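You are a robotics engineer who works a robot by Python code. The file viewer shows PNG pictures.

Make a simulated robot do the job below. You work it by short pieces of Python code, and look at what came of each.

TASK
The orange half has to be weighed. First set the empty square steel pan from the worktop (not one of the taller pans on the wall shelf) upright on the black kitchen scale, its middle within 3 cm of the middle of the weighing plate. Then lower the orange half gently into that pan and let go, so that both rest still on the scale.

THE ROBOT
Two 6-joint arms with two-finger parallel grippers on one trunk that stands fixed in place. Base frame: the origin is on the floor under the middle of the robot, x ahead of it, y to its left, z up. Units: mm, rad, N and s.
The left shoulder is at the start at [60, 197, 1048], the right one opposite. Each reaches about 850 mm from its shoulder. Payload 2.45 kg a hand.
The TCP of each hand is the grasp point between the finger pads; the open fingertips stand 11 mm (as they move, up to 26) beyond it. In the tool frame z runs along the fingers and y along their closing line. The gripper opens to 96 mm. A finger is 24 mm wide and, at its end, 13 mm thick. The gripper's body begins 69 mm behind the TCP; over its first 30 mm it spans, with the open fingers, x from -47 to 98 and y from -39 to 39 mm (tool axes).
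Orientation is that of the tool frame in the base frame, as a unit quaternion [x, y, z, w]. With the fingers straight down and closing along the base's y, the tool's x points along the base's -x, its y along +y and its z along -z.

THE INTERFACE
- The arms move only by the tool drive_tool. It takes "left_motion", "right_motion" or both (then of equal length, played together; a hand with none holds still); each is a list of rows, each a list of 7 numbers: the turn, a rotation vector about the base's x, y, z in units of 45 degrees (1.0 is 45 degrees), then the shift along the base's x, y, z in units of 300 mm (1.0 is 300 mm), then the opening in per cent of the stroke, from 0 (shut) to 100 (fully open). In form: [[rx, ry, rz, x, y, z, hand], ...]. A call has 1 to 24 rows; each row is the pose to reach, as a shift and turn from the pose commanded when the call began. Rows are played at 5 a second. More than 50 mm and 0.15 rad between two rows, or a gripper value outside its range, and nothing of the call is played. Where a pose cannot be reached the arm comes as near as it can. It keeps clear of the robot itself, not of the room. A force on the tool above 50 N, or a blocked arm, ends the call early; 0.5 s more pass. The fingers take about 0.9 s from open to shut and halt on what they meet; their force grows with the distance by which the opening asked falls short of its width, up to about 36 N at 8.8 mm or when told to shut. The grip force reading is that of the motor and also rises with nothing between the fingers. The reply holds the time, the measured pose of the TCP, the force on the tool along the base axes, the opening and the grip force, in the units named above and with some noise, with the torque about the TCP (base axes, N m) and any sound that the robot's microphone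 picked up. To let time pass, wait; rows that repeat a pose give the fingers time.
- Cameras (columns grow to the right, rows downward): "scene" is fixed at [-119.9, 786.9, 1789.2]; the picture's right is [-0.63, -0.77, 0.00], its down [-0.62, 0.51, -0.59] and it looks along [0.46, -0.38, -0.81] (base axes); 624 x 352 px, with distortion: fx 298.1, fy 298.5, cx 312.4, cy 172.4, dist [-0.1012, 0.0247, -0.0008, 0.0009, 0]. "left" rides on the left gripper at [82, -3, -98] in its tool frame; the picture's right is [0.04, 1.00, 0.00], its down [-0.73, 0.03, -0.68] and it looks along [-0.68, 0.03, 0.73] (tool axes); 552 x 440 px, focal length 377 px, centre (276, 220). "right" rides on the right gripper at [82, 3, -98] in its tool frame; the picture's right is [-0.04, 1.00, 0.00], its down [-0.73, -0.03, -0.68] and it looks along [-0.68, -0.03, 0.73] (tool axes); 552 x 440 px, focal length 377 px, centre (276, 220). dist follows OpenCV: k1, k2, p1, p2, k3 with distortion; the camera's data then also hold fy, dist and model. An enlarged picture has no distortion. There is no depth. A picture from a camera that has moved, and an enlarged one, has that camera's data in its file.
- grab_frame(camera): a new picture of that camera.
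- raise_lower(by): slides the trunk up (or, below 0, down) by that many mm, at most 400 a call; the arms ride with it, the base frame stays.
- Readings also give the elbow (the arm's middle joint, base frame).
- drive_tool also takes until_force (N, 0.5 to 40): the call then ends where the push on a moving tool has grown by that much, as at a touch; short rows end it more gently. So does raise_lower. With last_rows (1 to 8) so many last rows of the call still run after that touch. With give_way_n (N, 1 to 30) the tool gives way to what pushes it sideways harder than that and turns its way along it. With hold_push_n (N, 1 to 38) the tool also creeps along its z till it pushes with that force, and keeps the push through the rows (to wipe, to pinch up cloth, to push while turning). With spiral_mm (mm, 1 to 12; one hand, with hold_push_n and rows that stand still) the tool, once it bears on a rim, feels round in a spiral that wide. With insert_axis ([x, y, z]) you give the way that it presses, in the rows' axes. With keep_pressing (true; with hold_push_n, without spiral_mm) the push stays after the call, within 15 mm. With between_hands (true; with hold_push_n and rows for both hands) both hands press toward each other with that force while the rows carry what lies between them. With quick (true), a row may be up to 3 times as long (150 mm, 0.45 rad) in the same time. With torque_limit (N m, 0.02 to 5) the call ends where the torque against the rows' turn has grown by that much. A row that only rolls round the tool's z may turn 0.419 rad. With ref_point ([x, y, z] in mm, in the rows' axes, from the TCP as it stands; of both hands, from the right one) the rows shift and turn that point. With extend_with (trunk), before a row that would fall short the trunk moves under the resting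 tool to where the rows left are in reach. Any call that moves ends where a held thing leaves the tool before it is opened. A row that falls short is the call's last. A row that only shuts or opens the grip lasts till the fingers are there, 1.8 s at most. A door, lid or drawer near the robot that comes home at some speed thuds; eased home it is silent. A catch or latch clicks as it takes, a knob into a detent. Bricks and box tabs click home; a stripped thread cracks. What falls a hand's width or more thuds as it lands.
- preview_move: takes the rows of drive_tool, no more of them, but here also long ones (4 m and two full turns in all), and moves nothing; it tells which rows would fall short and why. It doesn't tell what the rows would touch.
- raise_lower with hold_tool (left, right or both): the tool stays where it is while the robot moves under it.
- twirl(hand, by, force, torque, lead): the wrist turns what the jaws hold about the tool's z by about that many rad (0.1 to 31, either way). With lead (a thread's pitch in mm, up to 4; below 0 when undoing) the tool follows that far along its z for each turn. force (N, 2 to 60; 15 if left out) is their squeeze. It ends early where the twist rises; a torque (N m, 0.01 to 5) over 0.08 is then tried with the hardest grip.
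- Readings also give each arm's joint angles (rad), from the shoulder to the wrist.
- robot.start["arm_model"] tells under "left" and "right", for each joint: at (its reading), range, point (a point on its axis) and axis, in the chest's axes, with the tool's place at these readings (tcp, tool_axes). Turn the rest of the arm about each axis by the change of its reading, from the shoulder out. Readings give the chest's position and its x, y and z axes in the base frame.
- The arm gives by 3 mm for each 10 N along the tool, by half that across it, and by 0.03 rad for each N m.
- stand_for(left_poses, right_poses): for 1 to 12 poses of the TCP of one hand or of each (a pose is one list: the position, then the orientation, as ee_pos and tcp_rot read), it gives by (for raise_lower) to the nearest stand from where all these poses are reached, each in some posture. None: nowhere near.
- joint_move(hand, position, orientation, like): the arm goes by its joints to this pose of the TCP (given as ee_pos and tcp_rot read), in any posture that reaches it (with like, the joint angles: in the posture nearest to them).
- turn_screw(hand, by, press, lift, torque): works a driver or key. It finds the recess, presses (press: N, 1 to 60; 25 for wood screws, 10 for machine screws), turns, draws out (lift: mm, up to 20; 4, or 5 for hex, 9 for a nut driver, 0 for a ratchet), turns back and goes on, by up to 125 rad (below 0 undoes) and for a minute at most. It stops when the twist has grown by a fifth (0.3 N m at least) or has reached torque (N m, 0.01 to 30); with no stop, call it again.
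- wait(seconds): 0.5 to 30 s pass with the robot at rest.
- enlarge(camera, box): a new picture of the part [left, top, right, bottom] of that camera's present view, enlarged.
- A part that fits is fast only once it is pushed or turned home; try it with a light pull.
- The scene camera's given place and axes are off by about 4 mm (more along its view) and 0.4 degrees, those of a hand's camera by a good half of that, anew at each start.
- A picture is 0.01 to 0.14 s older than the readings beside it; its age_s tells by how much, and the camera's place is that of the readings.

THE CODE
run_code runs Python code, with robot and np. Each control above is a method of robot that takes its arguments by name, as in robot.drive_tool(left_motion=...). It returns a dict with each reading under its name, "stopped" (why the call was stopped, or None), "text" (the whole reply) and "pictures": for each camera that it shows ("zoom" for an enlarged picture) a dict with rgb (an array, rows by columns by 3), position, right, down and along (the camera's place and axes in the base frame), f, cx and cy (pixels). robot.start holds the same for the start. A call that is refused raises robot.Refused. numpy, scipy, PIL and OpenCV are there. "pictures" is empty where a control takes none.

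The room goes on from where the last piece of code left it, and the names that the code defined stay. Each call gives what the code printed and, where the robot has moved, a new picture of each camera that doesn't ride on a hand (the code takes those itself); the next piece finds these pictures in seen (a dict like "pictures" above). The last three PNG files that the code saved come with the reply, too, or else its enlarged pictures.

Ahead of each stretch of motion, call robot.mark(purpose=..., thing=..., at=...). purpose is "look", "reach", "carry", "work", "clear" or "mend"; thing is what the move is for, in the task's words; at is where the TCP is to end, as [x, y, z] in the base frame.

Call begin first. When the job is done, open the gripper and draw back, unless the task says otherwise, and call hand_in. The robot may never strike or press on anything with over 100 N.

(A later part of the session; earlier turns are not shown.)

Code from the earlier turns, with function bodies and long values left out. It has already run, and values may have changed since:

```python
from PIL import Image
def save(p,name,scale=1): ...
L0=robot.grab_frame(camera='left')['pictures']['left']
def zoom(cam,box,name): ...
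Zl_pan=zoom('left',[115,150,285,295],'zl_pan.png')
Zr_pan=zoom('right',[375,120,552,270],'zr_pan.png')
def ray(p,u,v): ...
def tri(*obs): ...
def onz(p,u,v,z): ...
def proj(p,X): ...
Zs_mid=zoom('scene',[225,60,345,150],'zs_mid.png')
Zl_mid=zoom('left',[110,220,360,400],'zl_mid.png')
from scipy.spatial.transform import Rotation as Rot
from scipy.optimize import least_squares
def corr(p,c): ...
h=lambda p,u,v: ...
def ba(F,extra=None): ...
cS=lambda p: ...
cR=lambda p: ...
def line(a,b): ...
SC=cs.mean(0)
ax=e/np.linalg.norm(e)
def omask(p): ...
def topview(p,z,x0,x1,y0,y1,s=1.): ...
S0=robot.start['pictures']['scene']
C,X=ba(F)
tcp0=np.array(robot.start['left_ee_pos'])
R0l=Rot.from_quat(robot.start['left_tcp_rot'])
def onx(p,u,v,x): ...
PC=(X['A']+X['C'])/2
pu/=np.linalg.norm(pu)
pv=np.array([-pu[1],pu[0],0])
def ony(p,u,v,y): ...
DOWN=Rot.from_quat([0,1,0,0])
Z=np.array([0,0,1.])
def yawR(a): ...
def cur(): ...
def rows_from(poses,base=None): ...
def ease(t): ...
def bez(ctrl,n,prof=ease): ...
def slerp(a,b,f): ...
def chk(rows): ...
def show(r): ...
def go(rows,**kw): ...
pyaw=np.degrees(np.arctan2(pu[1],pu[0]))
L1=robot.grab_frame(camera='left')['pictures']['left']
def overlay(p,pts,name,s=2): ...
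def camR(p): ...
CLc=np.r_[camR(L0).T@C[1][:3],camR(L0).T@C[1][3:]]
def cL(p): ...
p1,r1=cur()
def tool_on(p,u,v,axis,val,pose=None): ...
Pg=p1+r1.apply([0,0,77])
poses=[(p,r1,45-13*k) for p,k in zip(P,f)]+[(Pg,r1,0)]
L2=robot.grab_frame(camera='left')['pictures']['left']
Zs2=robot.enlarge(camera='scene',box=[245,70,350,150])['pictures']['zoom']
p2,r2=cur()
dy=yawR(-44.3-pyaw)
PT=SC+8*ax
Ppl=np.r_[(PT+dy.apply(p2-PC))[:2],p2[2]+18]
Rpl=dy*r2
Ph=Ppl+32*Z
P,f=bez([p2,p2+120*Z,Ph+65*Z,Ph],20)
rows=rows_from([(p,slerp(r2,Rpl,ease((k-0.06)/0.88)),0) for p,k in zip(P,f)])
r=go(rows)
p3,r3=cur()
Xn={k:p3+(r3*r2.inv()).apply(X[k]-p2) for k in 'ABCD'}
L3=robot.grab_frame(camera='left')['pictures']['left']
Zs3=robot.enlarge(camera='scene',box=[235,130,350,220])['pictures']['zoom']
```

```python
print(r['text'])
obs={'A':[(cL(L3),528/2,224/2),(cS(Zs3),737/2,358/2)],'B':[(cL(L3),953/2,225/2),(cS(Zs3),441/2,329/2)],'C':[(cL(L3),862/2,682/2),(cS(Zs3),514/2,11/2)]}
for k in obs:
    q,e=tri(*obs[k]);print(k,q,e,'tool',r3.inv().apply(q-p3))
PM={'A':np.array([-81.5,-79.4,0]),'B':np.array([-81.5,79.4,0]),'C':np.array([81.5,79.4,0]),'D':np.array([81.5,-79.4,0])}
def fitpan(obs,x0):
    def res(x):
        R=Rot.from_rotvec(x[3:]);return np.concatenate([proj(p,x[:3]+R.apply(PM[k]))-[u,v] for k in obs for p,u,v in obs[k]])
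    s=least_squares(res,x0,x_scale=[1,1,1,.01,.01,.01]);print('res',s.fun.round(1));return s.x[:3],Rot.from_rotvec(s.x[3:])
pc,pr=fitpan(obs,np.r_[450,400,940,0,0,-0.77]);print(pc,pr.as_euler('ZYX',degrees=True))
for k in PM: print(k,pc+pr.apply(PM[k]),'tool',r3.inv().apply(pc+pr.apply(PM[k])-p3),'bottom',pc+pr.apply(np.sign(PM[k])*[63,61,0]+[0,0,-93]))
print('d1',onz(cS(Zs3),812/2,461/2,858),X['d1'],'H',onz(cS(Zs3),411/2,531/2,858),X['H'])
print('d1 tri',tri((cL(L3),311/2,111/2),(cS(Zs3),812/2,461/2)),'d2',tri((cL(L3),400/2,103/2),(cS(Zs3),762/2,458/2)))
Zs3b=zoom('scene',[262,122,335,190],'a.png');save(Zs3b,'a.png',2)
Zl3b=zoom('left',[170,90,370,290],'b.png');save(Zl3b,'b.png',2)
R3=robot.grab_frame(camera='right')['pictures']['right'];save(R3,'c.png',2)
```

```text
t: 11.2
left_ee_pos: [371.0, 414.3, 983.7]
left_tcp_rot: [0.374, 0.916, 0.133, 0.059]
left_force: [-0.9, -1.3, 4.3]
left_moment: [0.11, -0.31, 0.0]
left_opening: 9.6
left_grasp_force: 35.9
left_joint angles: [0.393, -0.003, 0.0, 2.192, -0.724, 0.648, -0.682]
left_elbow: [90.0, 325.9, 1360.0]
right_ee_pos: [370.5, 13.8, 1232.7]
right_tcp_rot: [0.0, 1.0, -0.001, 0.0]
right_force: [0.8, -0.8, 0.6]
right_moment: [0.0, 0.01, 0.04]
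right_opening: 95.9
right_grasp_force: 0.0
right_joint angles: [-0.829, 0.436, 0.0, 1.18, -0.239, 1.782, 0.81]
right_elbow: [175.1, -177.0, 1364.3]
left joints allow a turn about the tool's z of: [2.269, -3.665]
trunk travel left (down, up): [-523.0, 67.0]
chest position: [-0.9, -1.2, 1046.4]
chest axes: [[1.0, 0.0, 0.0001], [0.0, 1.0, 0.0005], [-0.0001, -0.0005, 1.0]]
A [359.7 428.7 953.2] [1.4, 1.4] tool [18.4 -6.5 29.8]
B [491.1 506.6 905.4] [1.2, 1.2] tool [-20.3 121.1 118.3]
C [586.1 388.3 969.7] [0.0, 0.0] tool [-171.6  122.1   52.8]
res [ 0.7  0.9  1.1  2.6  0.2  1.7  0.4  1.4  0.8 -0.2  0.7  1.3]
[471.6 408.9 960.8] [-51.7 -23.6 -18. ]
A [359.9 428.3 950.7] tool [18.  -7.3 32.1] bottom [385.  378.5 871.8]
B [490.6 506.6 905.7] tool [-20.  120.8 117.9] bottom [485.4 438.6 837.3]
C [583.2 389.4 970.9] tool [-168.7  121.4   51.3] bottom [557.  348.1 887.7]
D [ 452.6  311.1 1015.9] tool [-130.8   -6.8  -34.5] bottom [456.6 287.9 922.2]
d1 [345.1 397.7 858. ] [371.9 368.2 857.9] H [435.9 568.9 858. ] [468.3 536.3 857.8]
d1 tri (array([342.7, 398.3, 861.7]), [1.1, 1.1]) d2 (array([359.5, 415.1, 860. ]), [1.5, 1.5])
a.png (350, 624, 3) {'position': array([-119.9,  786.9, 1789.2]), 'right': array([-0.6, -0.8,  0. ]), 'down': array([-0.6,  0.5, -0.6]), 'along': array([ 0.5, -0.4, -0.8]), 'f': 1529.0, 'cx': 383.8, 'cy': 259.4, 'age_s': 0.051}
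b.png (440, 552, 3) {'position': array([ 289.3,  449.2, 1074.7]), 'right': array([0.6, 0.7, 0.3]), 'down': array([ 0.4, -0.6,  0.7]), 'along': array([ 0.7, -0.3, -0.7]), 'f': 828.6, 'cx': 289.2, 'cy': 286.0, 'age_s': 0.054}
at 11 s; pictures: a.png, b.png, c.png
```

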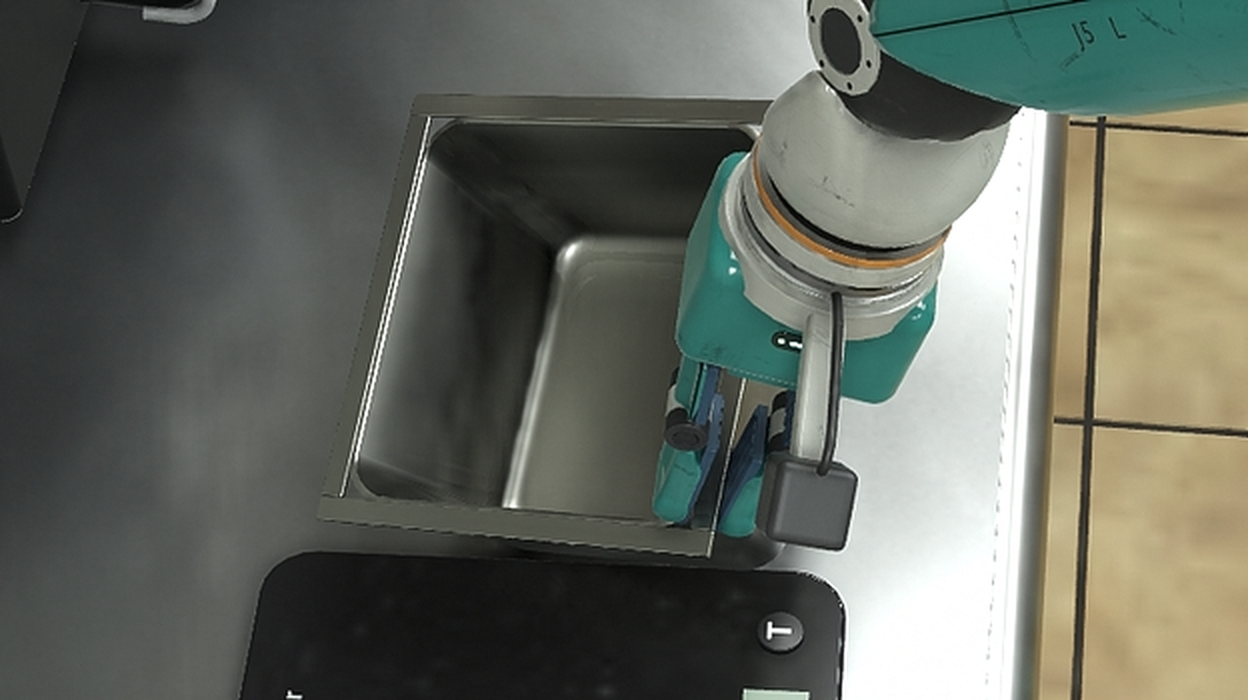

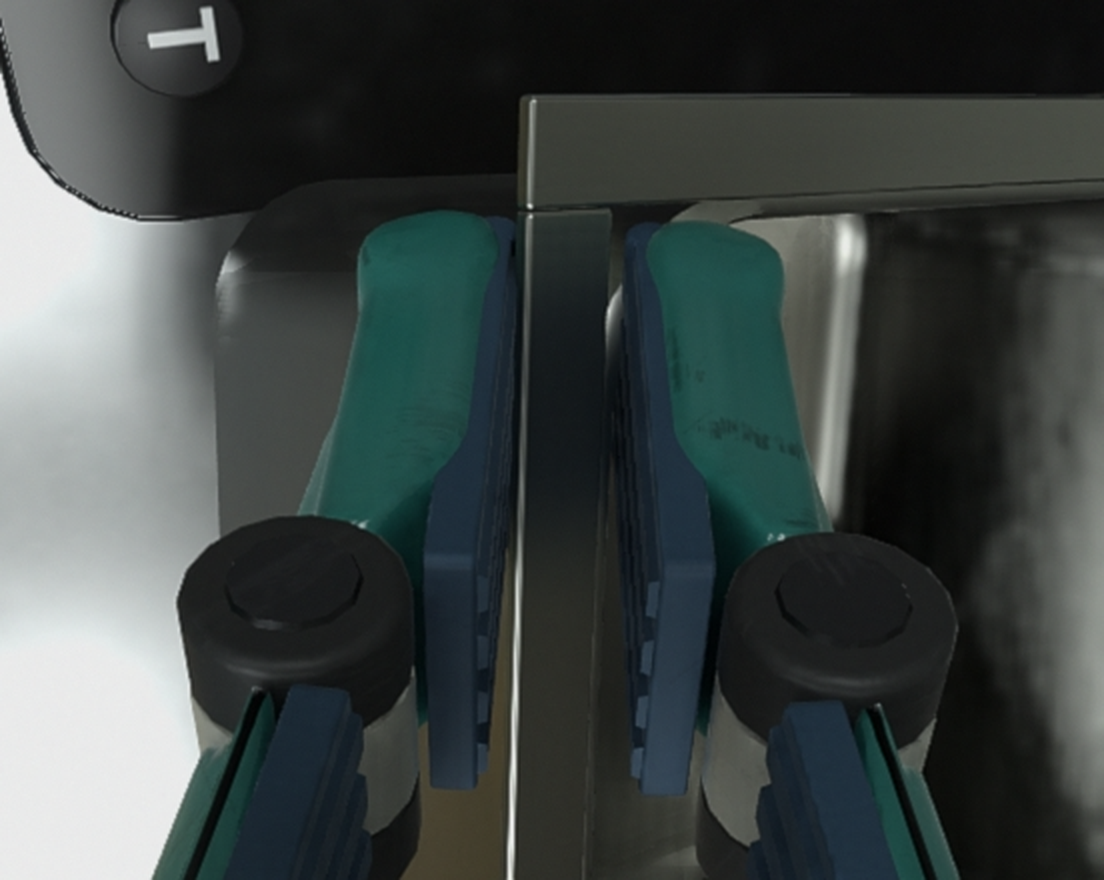

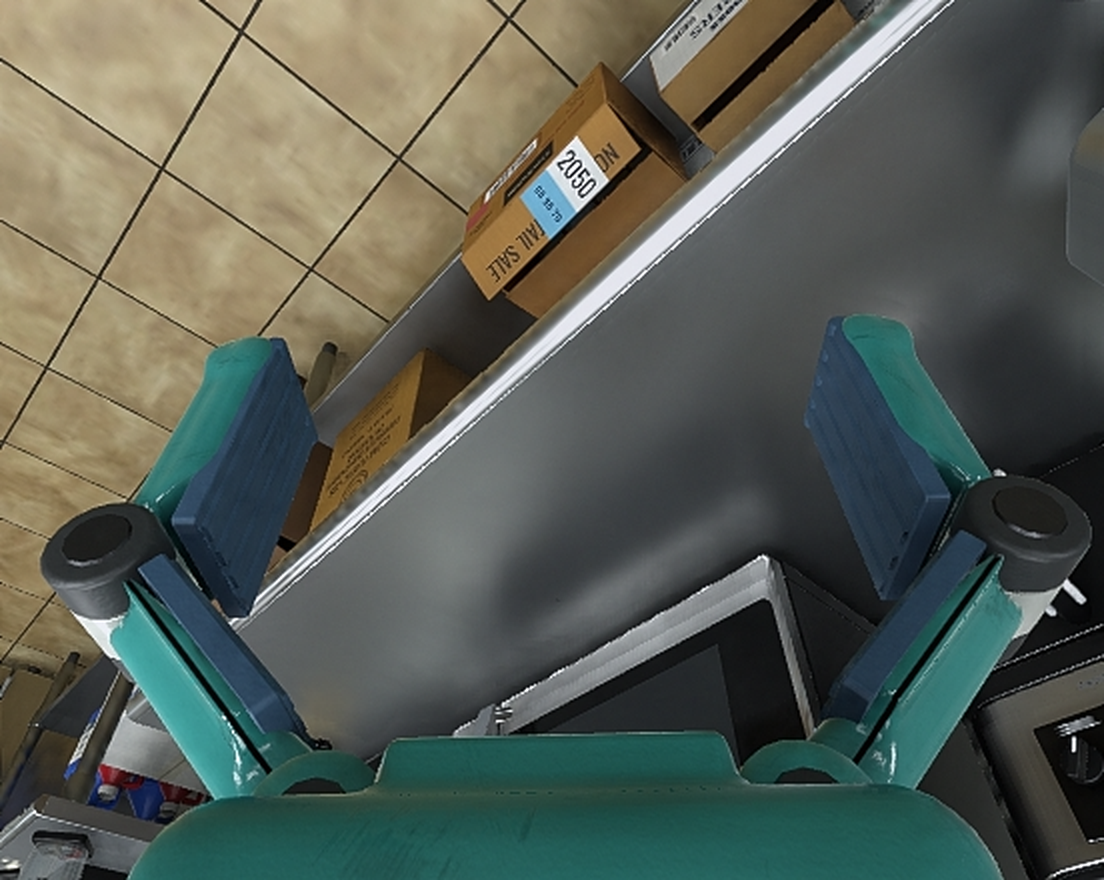

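```python
Zs_mid2=robot.enlarge(camera='scene',box=[225,60,345,150])['pictures']['zoom']
a=np.asarray(Zs_mid['rgb']).astype(float);b=np.asarray(Zs_mid2['rgb']).astype(float)
Image.fromarray(np.vstack([np.hstack([a,b]),np.hstack([np.clip(abs(a-b)*3,0,255),(a+b)/2])]).astype(np.uint8)).save('a.png')
S3=robot.grab_frame(camera='scene')['pictures']['scene']
d=np.clip(abs(np.asarray(S0['rgb']).astype(float)-np.asarray(S3['rgb']))*3,0,255)
Image.fromarray(d.astype(np.uint8)).resize((1248,704)).save('b.png')
for nm,o in {'top bend':[(cL(Zl_mid),627/2,455/2),(cS(Zs_mid),415/2,322/2)],'low bend':[(cL(Zl_mid),686/2,216/2),(cS(Zs_mid),422/2,494/2)],'top bend2':[(cL(Zl_mid),670/2,432/2),(cS(Zs_mid),403/2,350/2)]}.items():
    q,e=tri(*o);print(nm,q,e,(q-PC)@pu,(q-PC)@pv)
for p,k in zip(P,f):
    R=slerp(r2,Rpl,ease((k-0.06)/0.88))*r2.inv();print(p,'C',p+R.apply(X['C']-p2),'B',p+R.apply(X['B']-p2))
```

```text
top bend [766.7 363.  991.1] [1.2, 1.2] 68.21683647359642 122.47311410379362
low bend [764.6 381.3 877.1] [1.1, 1.1] 59.943873090220016 138.95711765321352
top bend2 [755.7 378.4 988. ] [1.4, 1.4] 52.58022585740934 133.1629243027583
[635.6 202.2 930.7] C [764.3 318.  937. ] B [611.1 374.  936.9]
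[635.  202.7 937.9] C [763.8 318.4 944.1] B [610.6 374.5 944. ]
[632.7 204.6 949.3] C [761.4 320.3 955.6] B [608.2 376.4 955.5]
[626.7 209.3 963.6] C [755.7 324.9 969.8] B [602.6 381.2 969.7]
[616.1 217.8 978.3] C [746.  332.3 984.5] B [593.4 389.9 984.4]
[601.  229.9 991.6] C [732.9 342.  997.8] B [581.4 402.3 997.7]
[ 582.3  244.9 1002.7] C [ 717.6  353.  1008.9] B [ 567.9  417.8 1008.8]
[ 561.   261.9 1011.3] C [ 700.8  364.2 1017.6] B [ 554.   435.3 1017.5]
[ 538.1  280.3 1017.6] C [ 683.   375.1 1023.9] B [ 540.1  453.8 1023.7]
[ 514.2  299.4 1021.6] C [ 664.4  385.6 1027.9] B [ 526.3  472.5 1027.8]
[ 490.2  318.7 1023.5] C [ 645.1  396.  1029.8] B [ 512.3  490.8 1029.7]
[ 466.7  337.5 1023.4] C [ 625.5  406.6 1029.6] B [ 497.8  508.2 1029.5]
[ 444.4  355.3 1021.4] C [ 606.   417.6 1027.6] B [ 482.8  524.5 1027.5]
[ 424.1  371.6 1017.6] C [ 587.4  429.1 1023.8] B [ 467.5  539.6 1023.7]
[ 406.2  385.9 1012.1] C [ 570.6  440.4 1018.3] B [ 452.6  553.1 1018.2]
[ 391.5  397.6 1005. ] C [ 556.4  450.8 1011.2] B [ 439.4  564.4 1011.1]
[380.8 406.2 996.5] C [ 545.7  459.1 1002.7] B [ 428.9  572.9 1002.6]
[374.9 411.  987.5] C [539.8 463.8 993.8] B [423.  577.7 993.7]
[373.1 412.4 980.7] C [538.  465.3 987. ] B [421.2 579.1 986.8]
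[373.  412.5 978.3] C [537.9 465.4 984.5] B [421.1 579.2 984.4]
at 11 s; pictures: a.png, b.png
```

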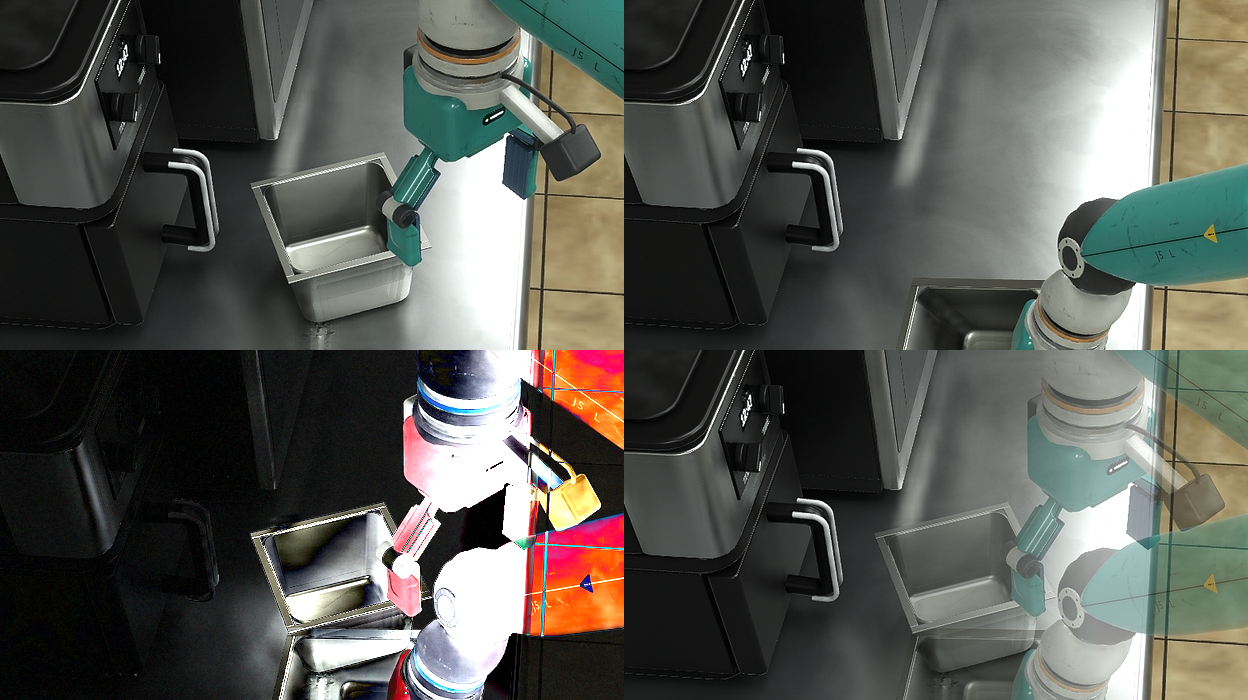

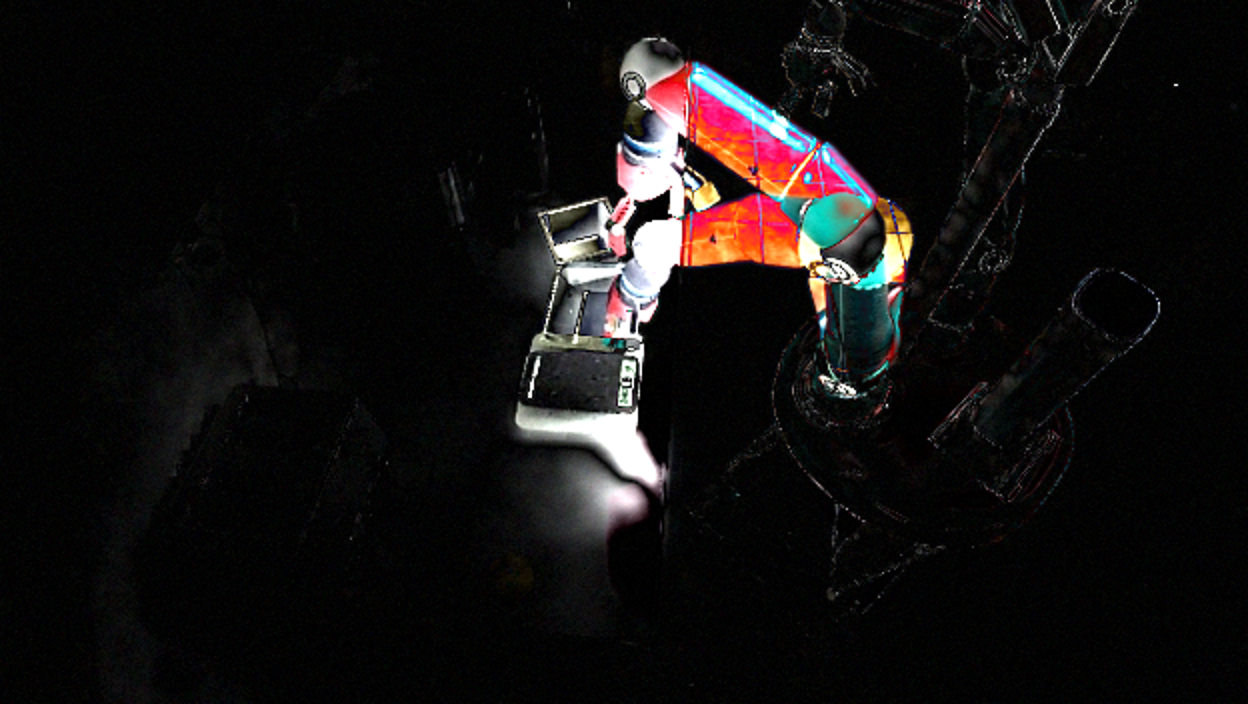

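```python
Mcam=R0l.inv()*Rot.from_matrix(camR(L0)); tcam=R0l.inv().apply(L0['position']-tcp0)
def pose_from_cam(p):
    R=Rot.from_matrix(camR(p))*Mcam.inv();return p['position']-R.apply(tcam),R
L3c=robot.grab_frame(camera='left')['pictures']['left']
for p in(L1,L2,L3,L3c): q,R=pose_from_cam(p);print(q,R.as_quat().round(3).tolist())
print('cmd',Ph,Rpl.as_quat().round(3).tolist(),np.degrees((r3*Rpl.inv()).as_rotvec()))
def pan_pts():
    pts=[]
    for z in np.r_[np.linspace(0,-86,18),-86-8*np.sin(np.linspace(.2,np.pi/2,7))]:
        ins=0.07*-z+(8-np.sqrt(max(0,64-(z+86)**2)) if z<-86 else 0)
        a,b,rc=73.5-ins,71.5-ins,max(4,16-ins*0.6)
        ring=[]
        for sx,sy,t0 in[(1,1,0),(-1,1,90),(-1,-1,180),(1,-1,270)]:
            for t in np.radians(t0+np.linspace(0,90,6)): ring.append([sx*(a-rc)+rc*np.cos(t),sy*(b-rc)+rc*np.sin(t),z])
        ring=np.array(ring)
        for i in range(len(ring)): pts+=list(np.linspace(ring[i-1],ring[i],12 if i%6==0 else 1,endpoint=False))
    return np.array(pts)
PP=pan_pts()
ls=[line((440,355),(800,369)),line((839,405),(826,635)),line((395,657),(785,670)),line((400,378),(356,615))]
cs2=[]
for i in range(4):
    q=np.cross(ls[i],ls[(i+1)%4]).astype(float);q/=q[2];cs2.append(onz(cS(Zs3),q[0]/2,q[1]/2,858))
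cs2=np.array(cs2);print(cs2,cs2.mean(0),np.linalg.norm(cs2.mean(0)-SC))
e=cs2[3]-cs2[0];e/=np.linalg.norm(e);ns=np.array([e[1],-e[0],0])
W=pc+pr.apply(PP);low=W[W[:,2].argmin()];print('low',low,'gap to scale',((W[W[:,2]<860]-cs2[0])@ns).min())
up=pr.apply(Z);axl=np.cross(up,Z);Rl=Rot.from_rotvec(axl/np.linalg.norm(axl)*np.arccos(up[2]));print('level yaw',(Rl*pr).as_euler('ZYX',degrees=True),np.degrees(np.arccos(up[2])))
prT=yawR(-48);lowm=pr.inv().apply(low-pc)
poses=[]
for k in ease(np.arange(1,15)/14):
    R=slerp(pr,prT,k);c=low+ns*10*k-R.apply(lowm);Wk=c+R.apply(PP);dz=(low[2]+(840.5-low[2])*k)-Wk[:,2].min();c[2]+=dz;Wk[:,2]+=dz
    D=R*pr.inv();poses.append((c+D.apply(p3-pc),D*r3,0));print(poses[-1][0],'gap',((Wk[Wk[:,2]<860]-cs2[0])@ns).min().round(1))
print('pan end',c,'tool z',poses[-1][1].apply(Z).round(2).tolist())
rows=rows_from(poses);chk(rows)
print(robot.preview_move(left_motion=[[float(x) for x in q] for q in rows])['text'])
```

```text
[ 628.8  180.4 1000.8] [0.172, 0.975, 0.136, 0.025]
[634.6 202.4 927. ] [0.172, 0.975, 0.136, 0.023]
[369.4 412.9 981.6] [0.372, 0.917, 0.134, 0.057]
[369.4 412.9 981.6] [0.372, 0.917, 0.134, 0.057]
cmd [373.  412.5 978.3] [0.374, 0.917, 0.128, 0.051] [ 0.2 -1.1 -0.1]
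[[376.9 352.5 858. ]
 [254.6 466.3 858. ]
 [399.  628.  858. ]
 [524.  513.4 858. ]] [388.6 490.  858. ] 42.544299348603715
low [483.3 436.9 839.2] gap to scale -1.6698037222215503
level yaw [-55.5  -0.   -0. ] 29.3479463150222
[371.2 413.1 983.6] gap -2.6
[371.7 409.6 983.3] gap -1.6
[372.6 404.  982.7] gap -1.2
[373.8 396.5 981.7] gap 0.3
[375.4 387.7 980.1] gap 0.9
[377.3 378.  977.9] gap 2.2
[379.4 368.  975. ] gap 2.5
[381.6 358.1 971.7] gap 4.4
[383.8 349.  968.1] gap 7.6
[385.8 341.1 964.5] gap 9.6
[387.6 334.6 961.3] gap 12.0
[389.  329.8 958.7] gap 13.7
[389.9 326.9 957.1] gap 14.3
[390.2 325.9 956.5] gap 14.7
pan end [489.2 345.2 934.5] tool z [0.13, 0.67, -0.74]
max step mm 10.634961889478449 rad 0.058759338121820014
every row is in reach
at 11 s; pictures: scene
```

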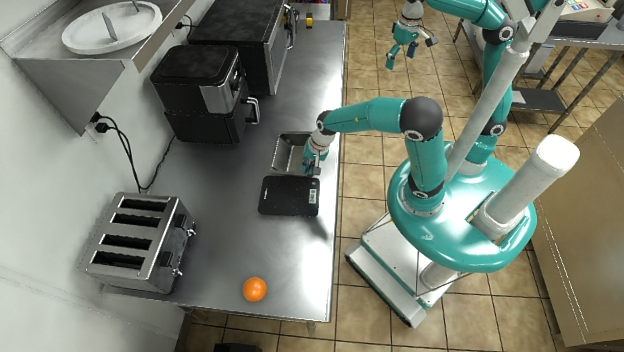

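```python
poses=[];n=16
for i in range(1,n+1):
    k=ease(i/n);ks=ease(min(1,1.8*i/n))
    R=slerp(pr,prT,k);c=low+ns*12*ks-R.apply(lowm);Wk=c+R.apply(PP);dz=(low[2]+(842-low[2])*k)-Wk[:,2].min();c[2]+=dz
    D=R*pr.inv();poses.append((c+D.apply(p3-pc),D*r3,0))
rows=rows_from(poses);chk(rows)
robot.mark(purpose='mend',thing='square steel pan',at=poses[-1][0].tolist())
r=go(rows)
c[2]=934.5
L4=robot.grab_frame(camera='left')['pictures']['left']
overlay(cL(L4),[c+prT.apply(PM[k]) for k in PM],'l4.png')
Zs4=robot.enlarge(camera='scene',box=[235,120,350,220])['pictures']['zoom']
overlay(cS(Zs4),[c+prT.apply(PM[k]) for k in PM],'zs4.png')
```

```text
max step mm 9.472298807445945 rad 0.051515953990607155
t 14.7
stopped None
left_ee_pos [393.3, 323.3, 955.4]
left_tcp_rot [0.315, 0.878, 0.356, -0.059]
left_force [-0.8, 0.7, 0.1]
left_moment [-0.06, -0.35, -0.02]
left_opening 9.6
left_grasp_force 35.7
left_joint angles [-0.143, 0.36, 0.0, 2.323, -1.333, 1.14, 0.483]
chest position [-0.6, -0.7, 1046.3]
["left joints allow a turn about the tool's z of: [3.491, -2.443]"]
at 15 s; pictures: scene, l4.png, zs4.png
```

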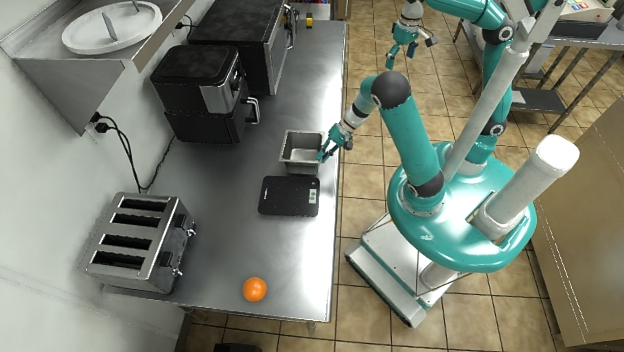

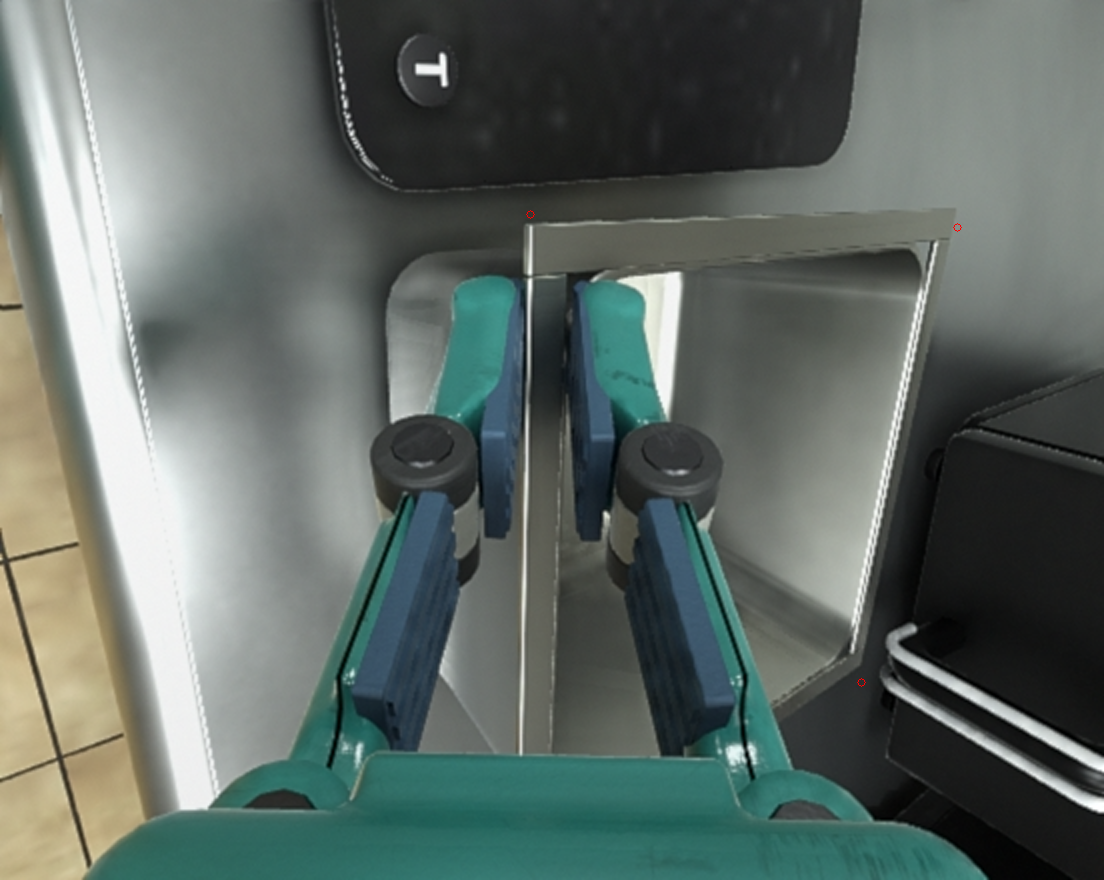

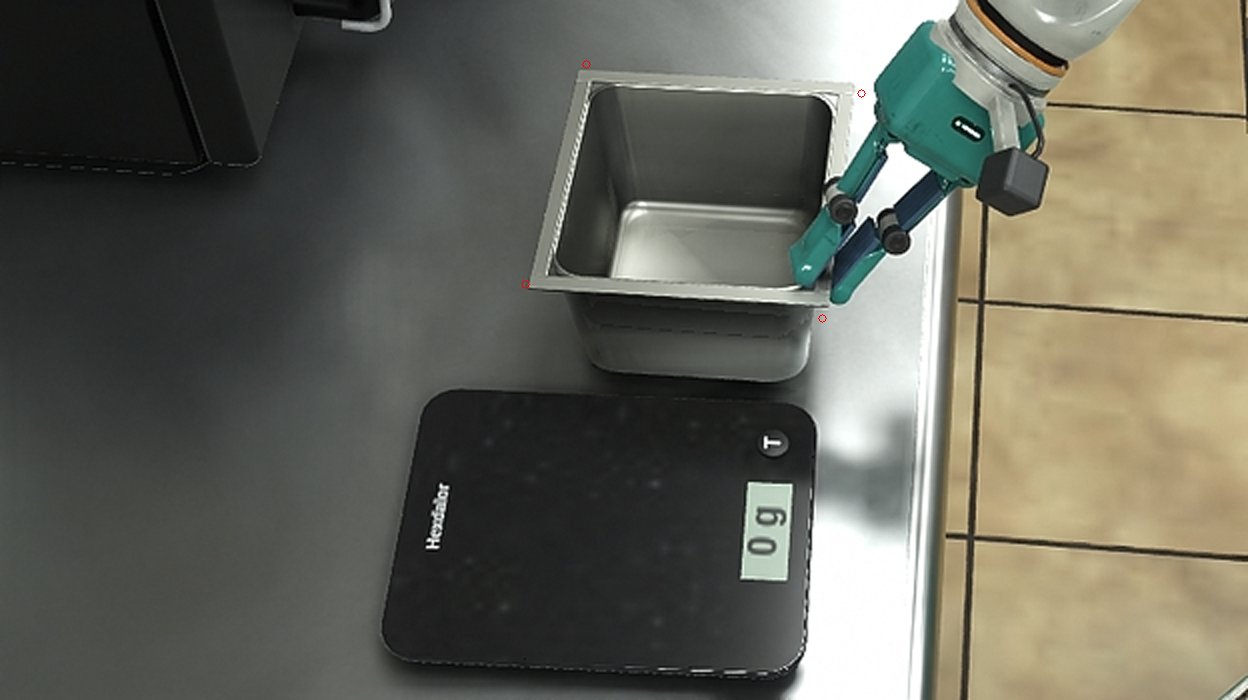

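```python
p4,r4=cur()
obs={'A':[(cL(L4),525/2,223/2),(cS(Zs4),828/2,307/2)],'B':[(cL(L4),956/2,208/2),(cS(Zs4),528/2,289/2)],'C':[(cL(L4),861/2,664/2),(cS(Zs4),579/2,70/2)],'D':[(cS(Zs4),854/2,83/2)]}
pc4,pr4=fitpan(obs,np.r_[490,345,935,0,0,-0.8]);print(pc4,pr4.as_euler('ZYX',degrees=True))
for k in obs: print(k,onz(*obs[k][-1],934.5),pc4+pr4.apply(PM[k]))
for u,v in[(505,430),(590,435),(449,495),(640,502),(383,690),(703,698)]: print(tool_on(cL(L4),u/2,v/2,0,11,pose_from_cam(L4)))
```

```text
res [ 1.3  1.   1.1  1.8 -0.3  0.4  1.1  1.2  1.5  0.5  0.4  1.2  0.8  2.1]
[489.2 344.9 935.9] [-45.6   0.7  -1.6]
A [380.7 344.5 934.5] [375.5 347.5 939.1]
B [491.1 458.5 934.5] [488.9 458.7 934.8]
C [603.3 342.4 934.5] [603.  342.3 932.7]
D [494.5 228.  934.5] [489.6 231.1 937.1]
[ 11.   -6.7 -17.6]
[ 11.    5.3 -18.1]
[ 11.  -13.3 -30.4]
[ 11.   11.3 -30.6]
[ 11.  -17.1 -57.6]
[ 11.   15.6 -57.6]
at 15 s; pictures: none, as the robot has not moved
```

```python
PC2=np.array([488.0,343.5,934.5]);pyaw2=-45.6
pu2=yawR(pyaw2).apply([1,0,0]);pv2=np.cross(Z,pu2)
Rg2=Rot.from_rotvec(pu2*np.radians(4.5))*yawR(pyaw2)*DOWN
q0=p4-3*Z
tip0=q0+r4.apply([0,0,24]);tip1=PC2-73.5*pv2-12*Z
poses=[(q0,r4,0),(q0,r4,38)]
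for k in ease(np.arange(1,12)/11):
    R=slerp(r4,Rg2,k);poses.append((tip0+(tip1-tip0)*k-R.apply([0,0,24]),R,38))
rows=rows_from(poses);chk(rows)
robot.mark(purpose='mend',thing='square steel pan',at=(PC2-67.5*pv2-48*Z).tolist())
r=go(rows)
L5=robot.grab_frame(camera='left')['pictures']['left']
pts=[PC2+yawR(pyaw2).apply(PM[k]) for k in PM]
overlay(cL(L5),pts,'l5.png')
Zs5=robot.enlarge(camera='scene',box=[235,120,350,220])['pictures']['zoom']
overlay(cS(Zs5),pts,'zs5.png')
```

```text
max step mm 7.45708072896562 rad 0.09692449953886699
t 18.0
stopped None
left_ee_pos [433.3, 292.2, 944.3]
left_tcp_rot [0.39, 0.92, 0.035, 0.012]
left_force [0.0, 0.8, 0.0]
left_moment [0.0, 0.0, 0.0]
left_opening 36.8
left_grasp_force 0.1
left_joint angles [0.099, 0.298, 0.0, 2.028, -0.569, 0.805, -0.511]
chest position [1.3, 0.2, 1046.3]
["left joints allow a turn about the tool's z of: [2.443, -3.491]"]
at 18 s; pictures: scene, l5.png, zs5.png
```

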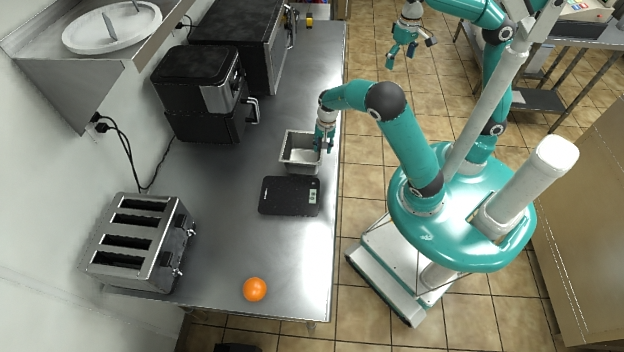

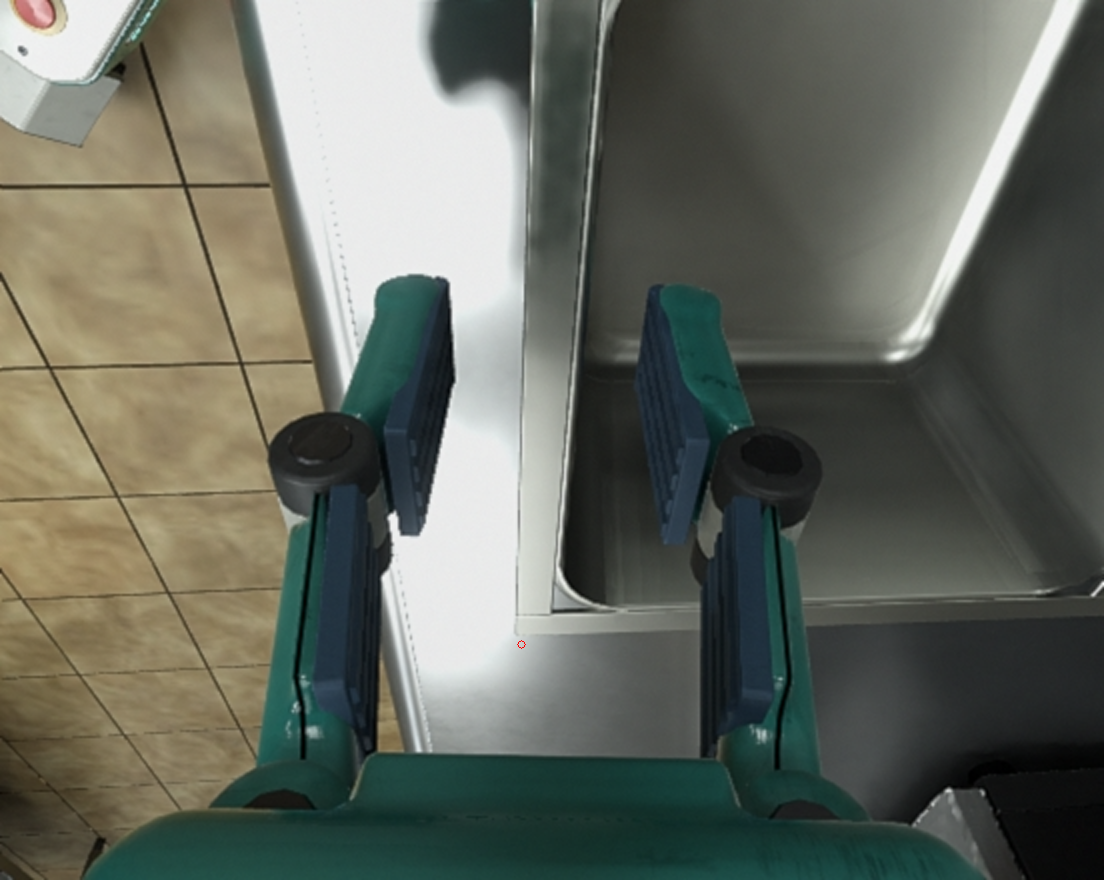

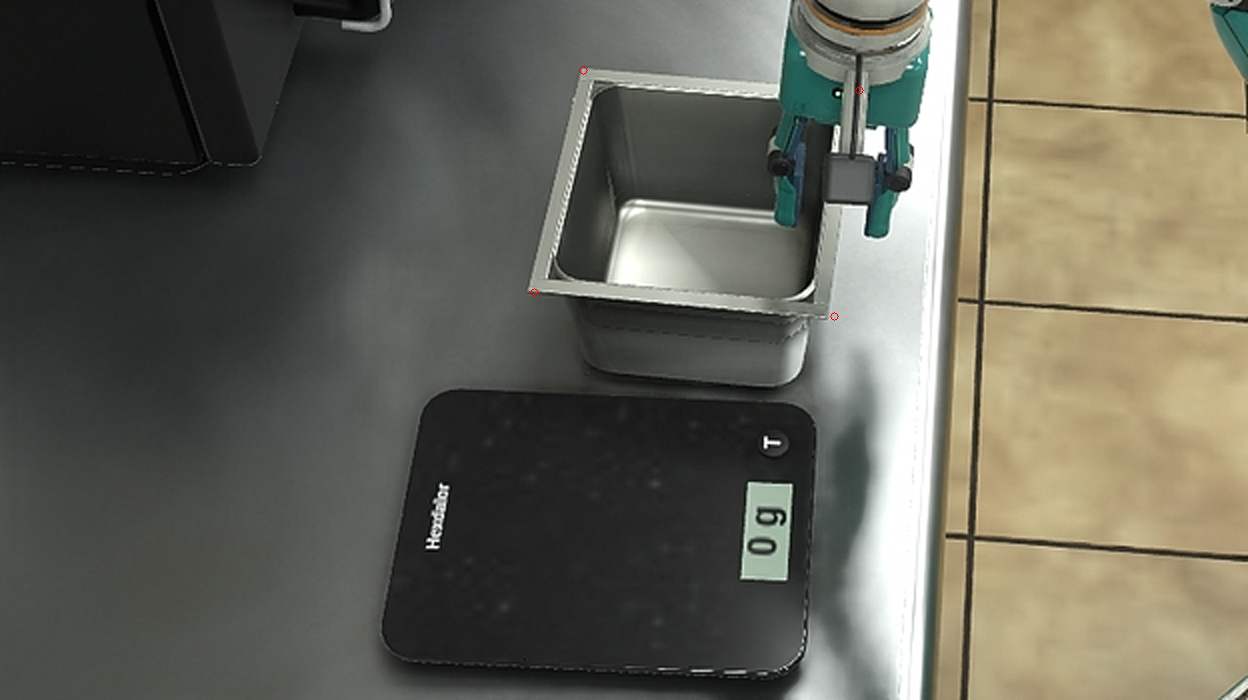

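```python
p5,r5=cur();pz=pose_from_cam(L5);print(pz[0])
for u,v in[(532,0),(603,0),(524,330),(578,330),(516,635),(552,612)]:
    q=onz(cL(L5),u/2,v/2,934.5);print(pz[1].inv().apply(q-pz[0]))
Q={k:onz(cS(Zs5),u/2,v/2,934.5) for k,(u,v) in {'A':(828,318),'B':(528,291),'C':(582,69)}.items()};print(Q)
PC2=(Q['A']+Q['C'])/2;e=Q['C']-Q['B'];pyaw2=np.degrees(np.arctan2(e[1],e[0]));print(PC2,pyaw2,(p5-PC2)@pu2,(p5-PC2)@pv2)
Pg2=p5+r5.apply([2,4,57])
P,f=bez([p5,Pg2],6)
rows=rows_from([(p,r5,38-8*k) for p,k in zip(P,f)]+[(Pg2,r5,0)]);chk(rows)
robot.mark(purpose='mend',thing='square steel pan',at=Pg2.tolist())
r=go(rows)
L6=robot.grab_frame(camera='left')['pictures']['left']
overlay(cL(L6),[],'l6.png')
Zs6=robot.enlarge(camera='scene',box=[262,115,350,185])['pictures']['zoom']
overlay(cS(Zs6),Q.values(),'zs6.png')
```

```text
[431.9 292.6 943.6]
[58.8 -4.6  9.2]
[59.1  4.2  9.9]
[ 9.9 -4.8  8.8]
[9.9 4.3 9.5]
[-80.5  -5.4   8.1]
[-71.3   3.2   8.8]
{'A': array([375.1, 349.2, 934.5]), 'B': array([490. , 459.2, 934.5]), 'C': array([602.8, 340.6, 934.5])}
[489.  344.9 934.5] -46.437119742325 -1.3017881734793133 -76.67074093212351
max step mm 14.29379235892288 rad 0.0
t 20.4
stopped None
left_ee_pos [438.4, 297.9, 887.1]
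left_tcp_rot [0.393, 0.919, 0.035, 0.012]
left_force [1.7, 0.2, -0.1]
left_moment [0.05, -0.09, 0.02]
left_opening 3.3
left_grasp_force 33.1
left_joint angles [0.166, 0.417, 0.0, 2.058, -0.674, 0.658, -0.445]
chest position [1.3, 0.1, 1046.3]
["left joints allow a turn about the tool's z of: [2.443, -3.316]"]
at 20 s; pictures: scene, l6.png, zs6.png
```

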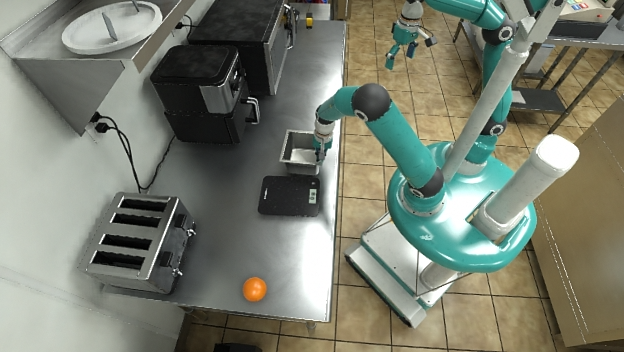

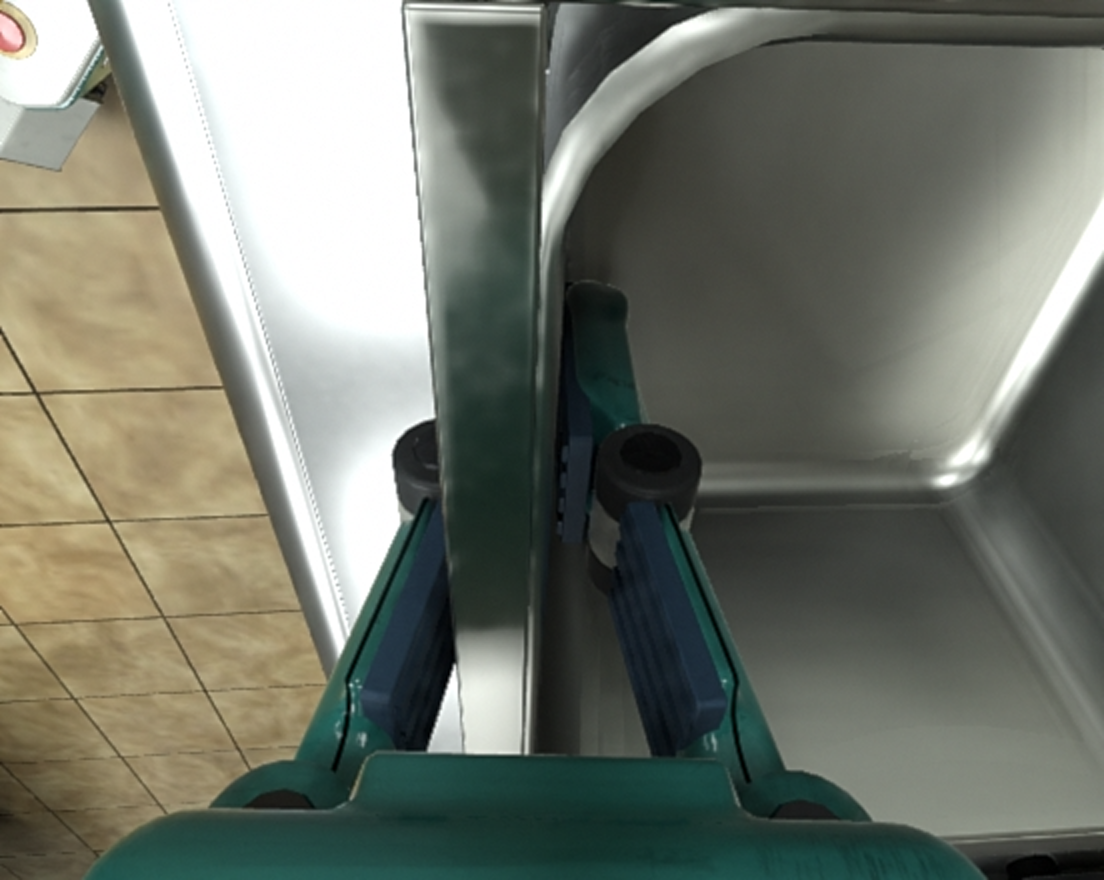

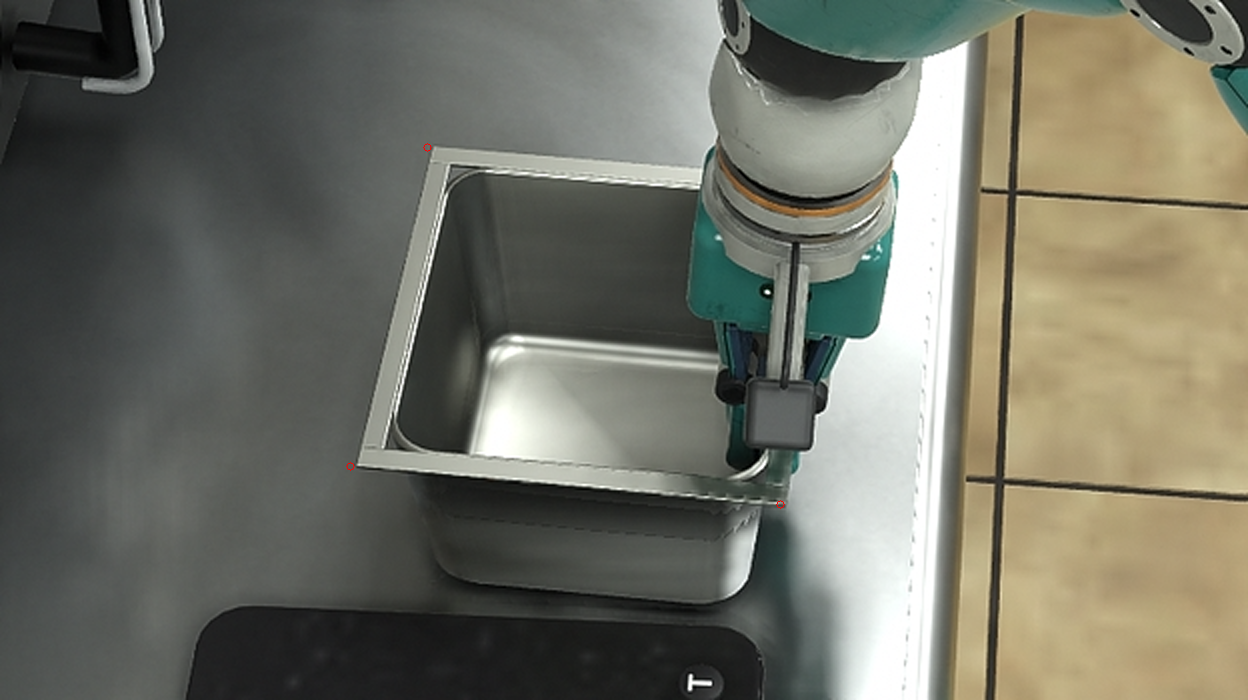

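```python
p6,r6=cur()
Q={k:onz(cS(Zs6),u/2,v/2,934.5) for k,(u,v) in {'A':(787,504),'B':(357,466),'C':(434,148)}.items()}
PC2=(Q['A']+Q['C'])/2;e=Q['C']-Q['B'];pyaw2=np.degrees(np.arctan2(e[1],e[0]));print(PC2,pyaw2)
SC2=cs2.mean(0);e=(cs2[3]-cs2[0])+(cs2[2]-cs2[1]);ax2=e/np.linalg.norm(e);syaw=np.degrees(np.arctan2(e[1],e[0]))-90;print(syaw)
dy=yawR(syaw-pyaw2);PT=SC2+8*ax2
Ppl=np.r_[(PT+dy.apply(p6-PC2))[:2],p6[2]+18];Rpl=dy*r6;print(Ppl)
robot.mark(purpose='carry',thing='square steel pan',at=Ppl.tolist())
P,f=bez([p6,p6+50*Z],6)
r=go(rows_from([(p,r6,0) for p in P]))
p7,r7=cur()
L7=robot.grab_frame(camera='left')['pictures']['left']
overlay(cL(L7),[],'l7.png')
Zs7=robot.enlarge(camera='scene',box=[262,115,350,185])['pictures']['zoom']
overlay(cS(Zs7),[q+p7-p6 for q in Q.values()],'zs7.png')
```

```text
[487.1 342.9 934.5] -46.47210576929647
-42.10567339419313
[348.8 447.3 905.1]
t 22.1
stopped None
left_ee_pos [438.3, 298.2, 937.7]
left_tcp_rot [0.39, 0.92, 0.034, 0.013]
left_force [-0.4, 0.5, -4.1]
left_moment [-0.18, 0.16, 0.01]
left_opening 3.3
left_grasp_force 33.7
left_joint angles [0.12, 0.314, 0.0, 2.018, -0.571, 0.787, -0.527]
chest position [1.7, 0.3, 1046.3]
["left joints allow a turn about the tool's z of: [2.443, -3.491]"]
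at 22 s; pictures: scene, l7.png, zs7.png
```

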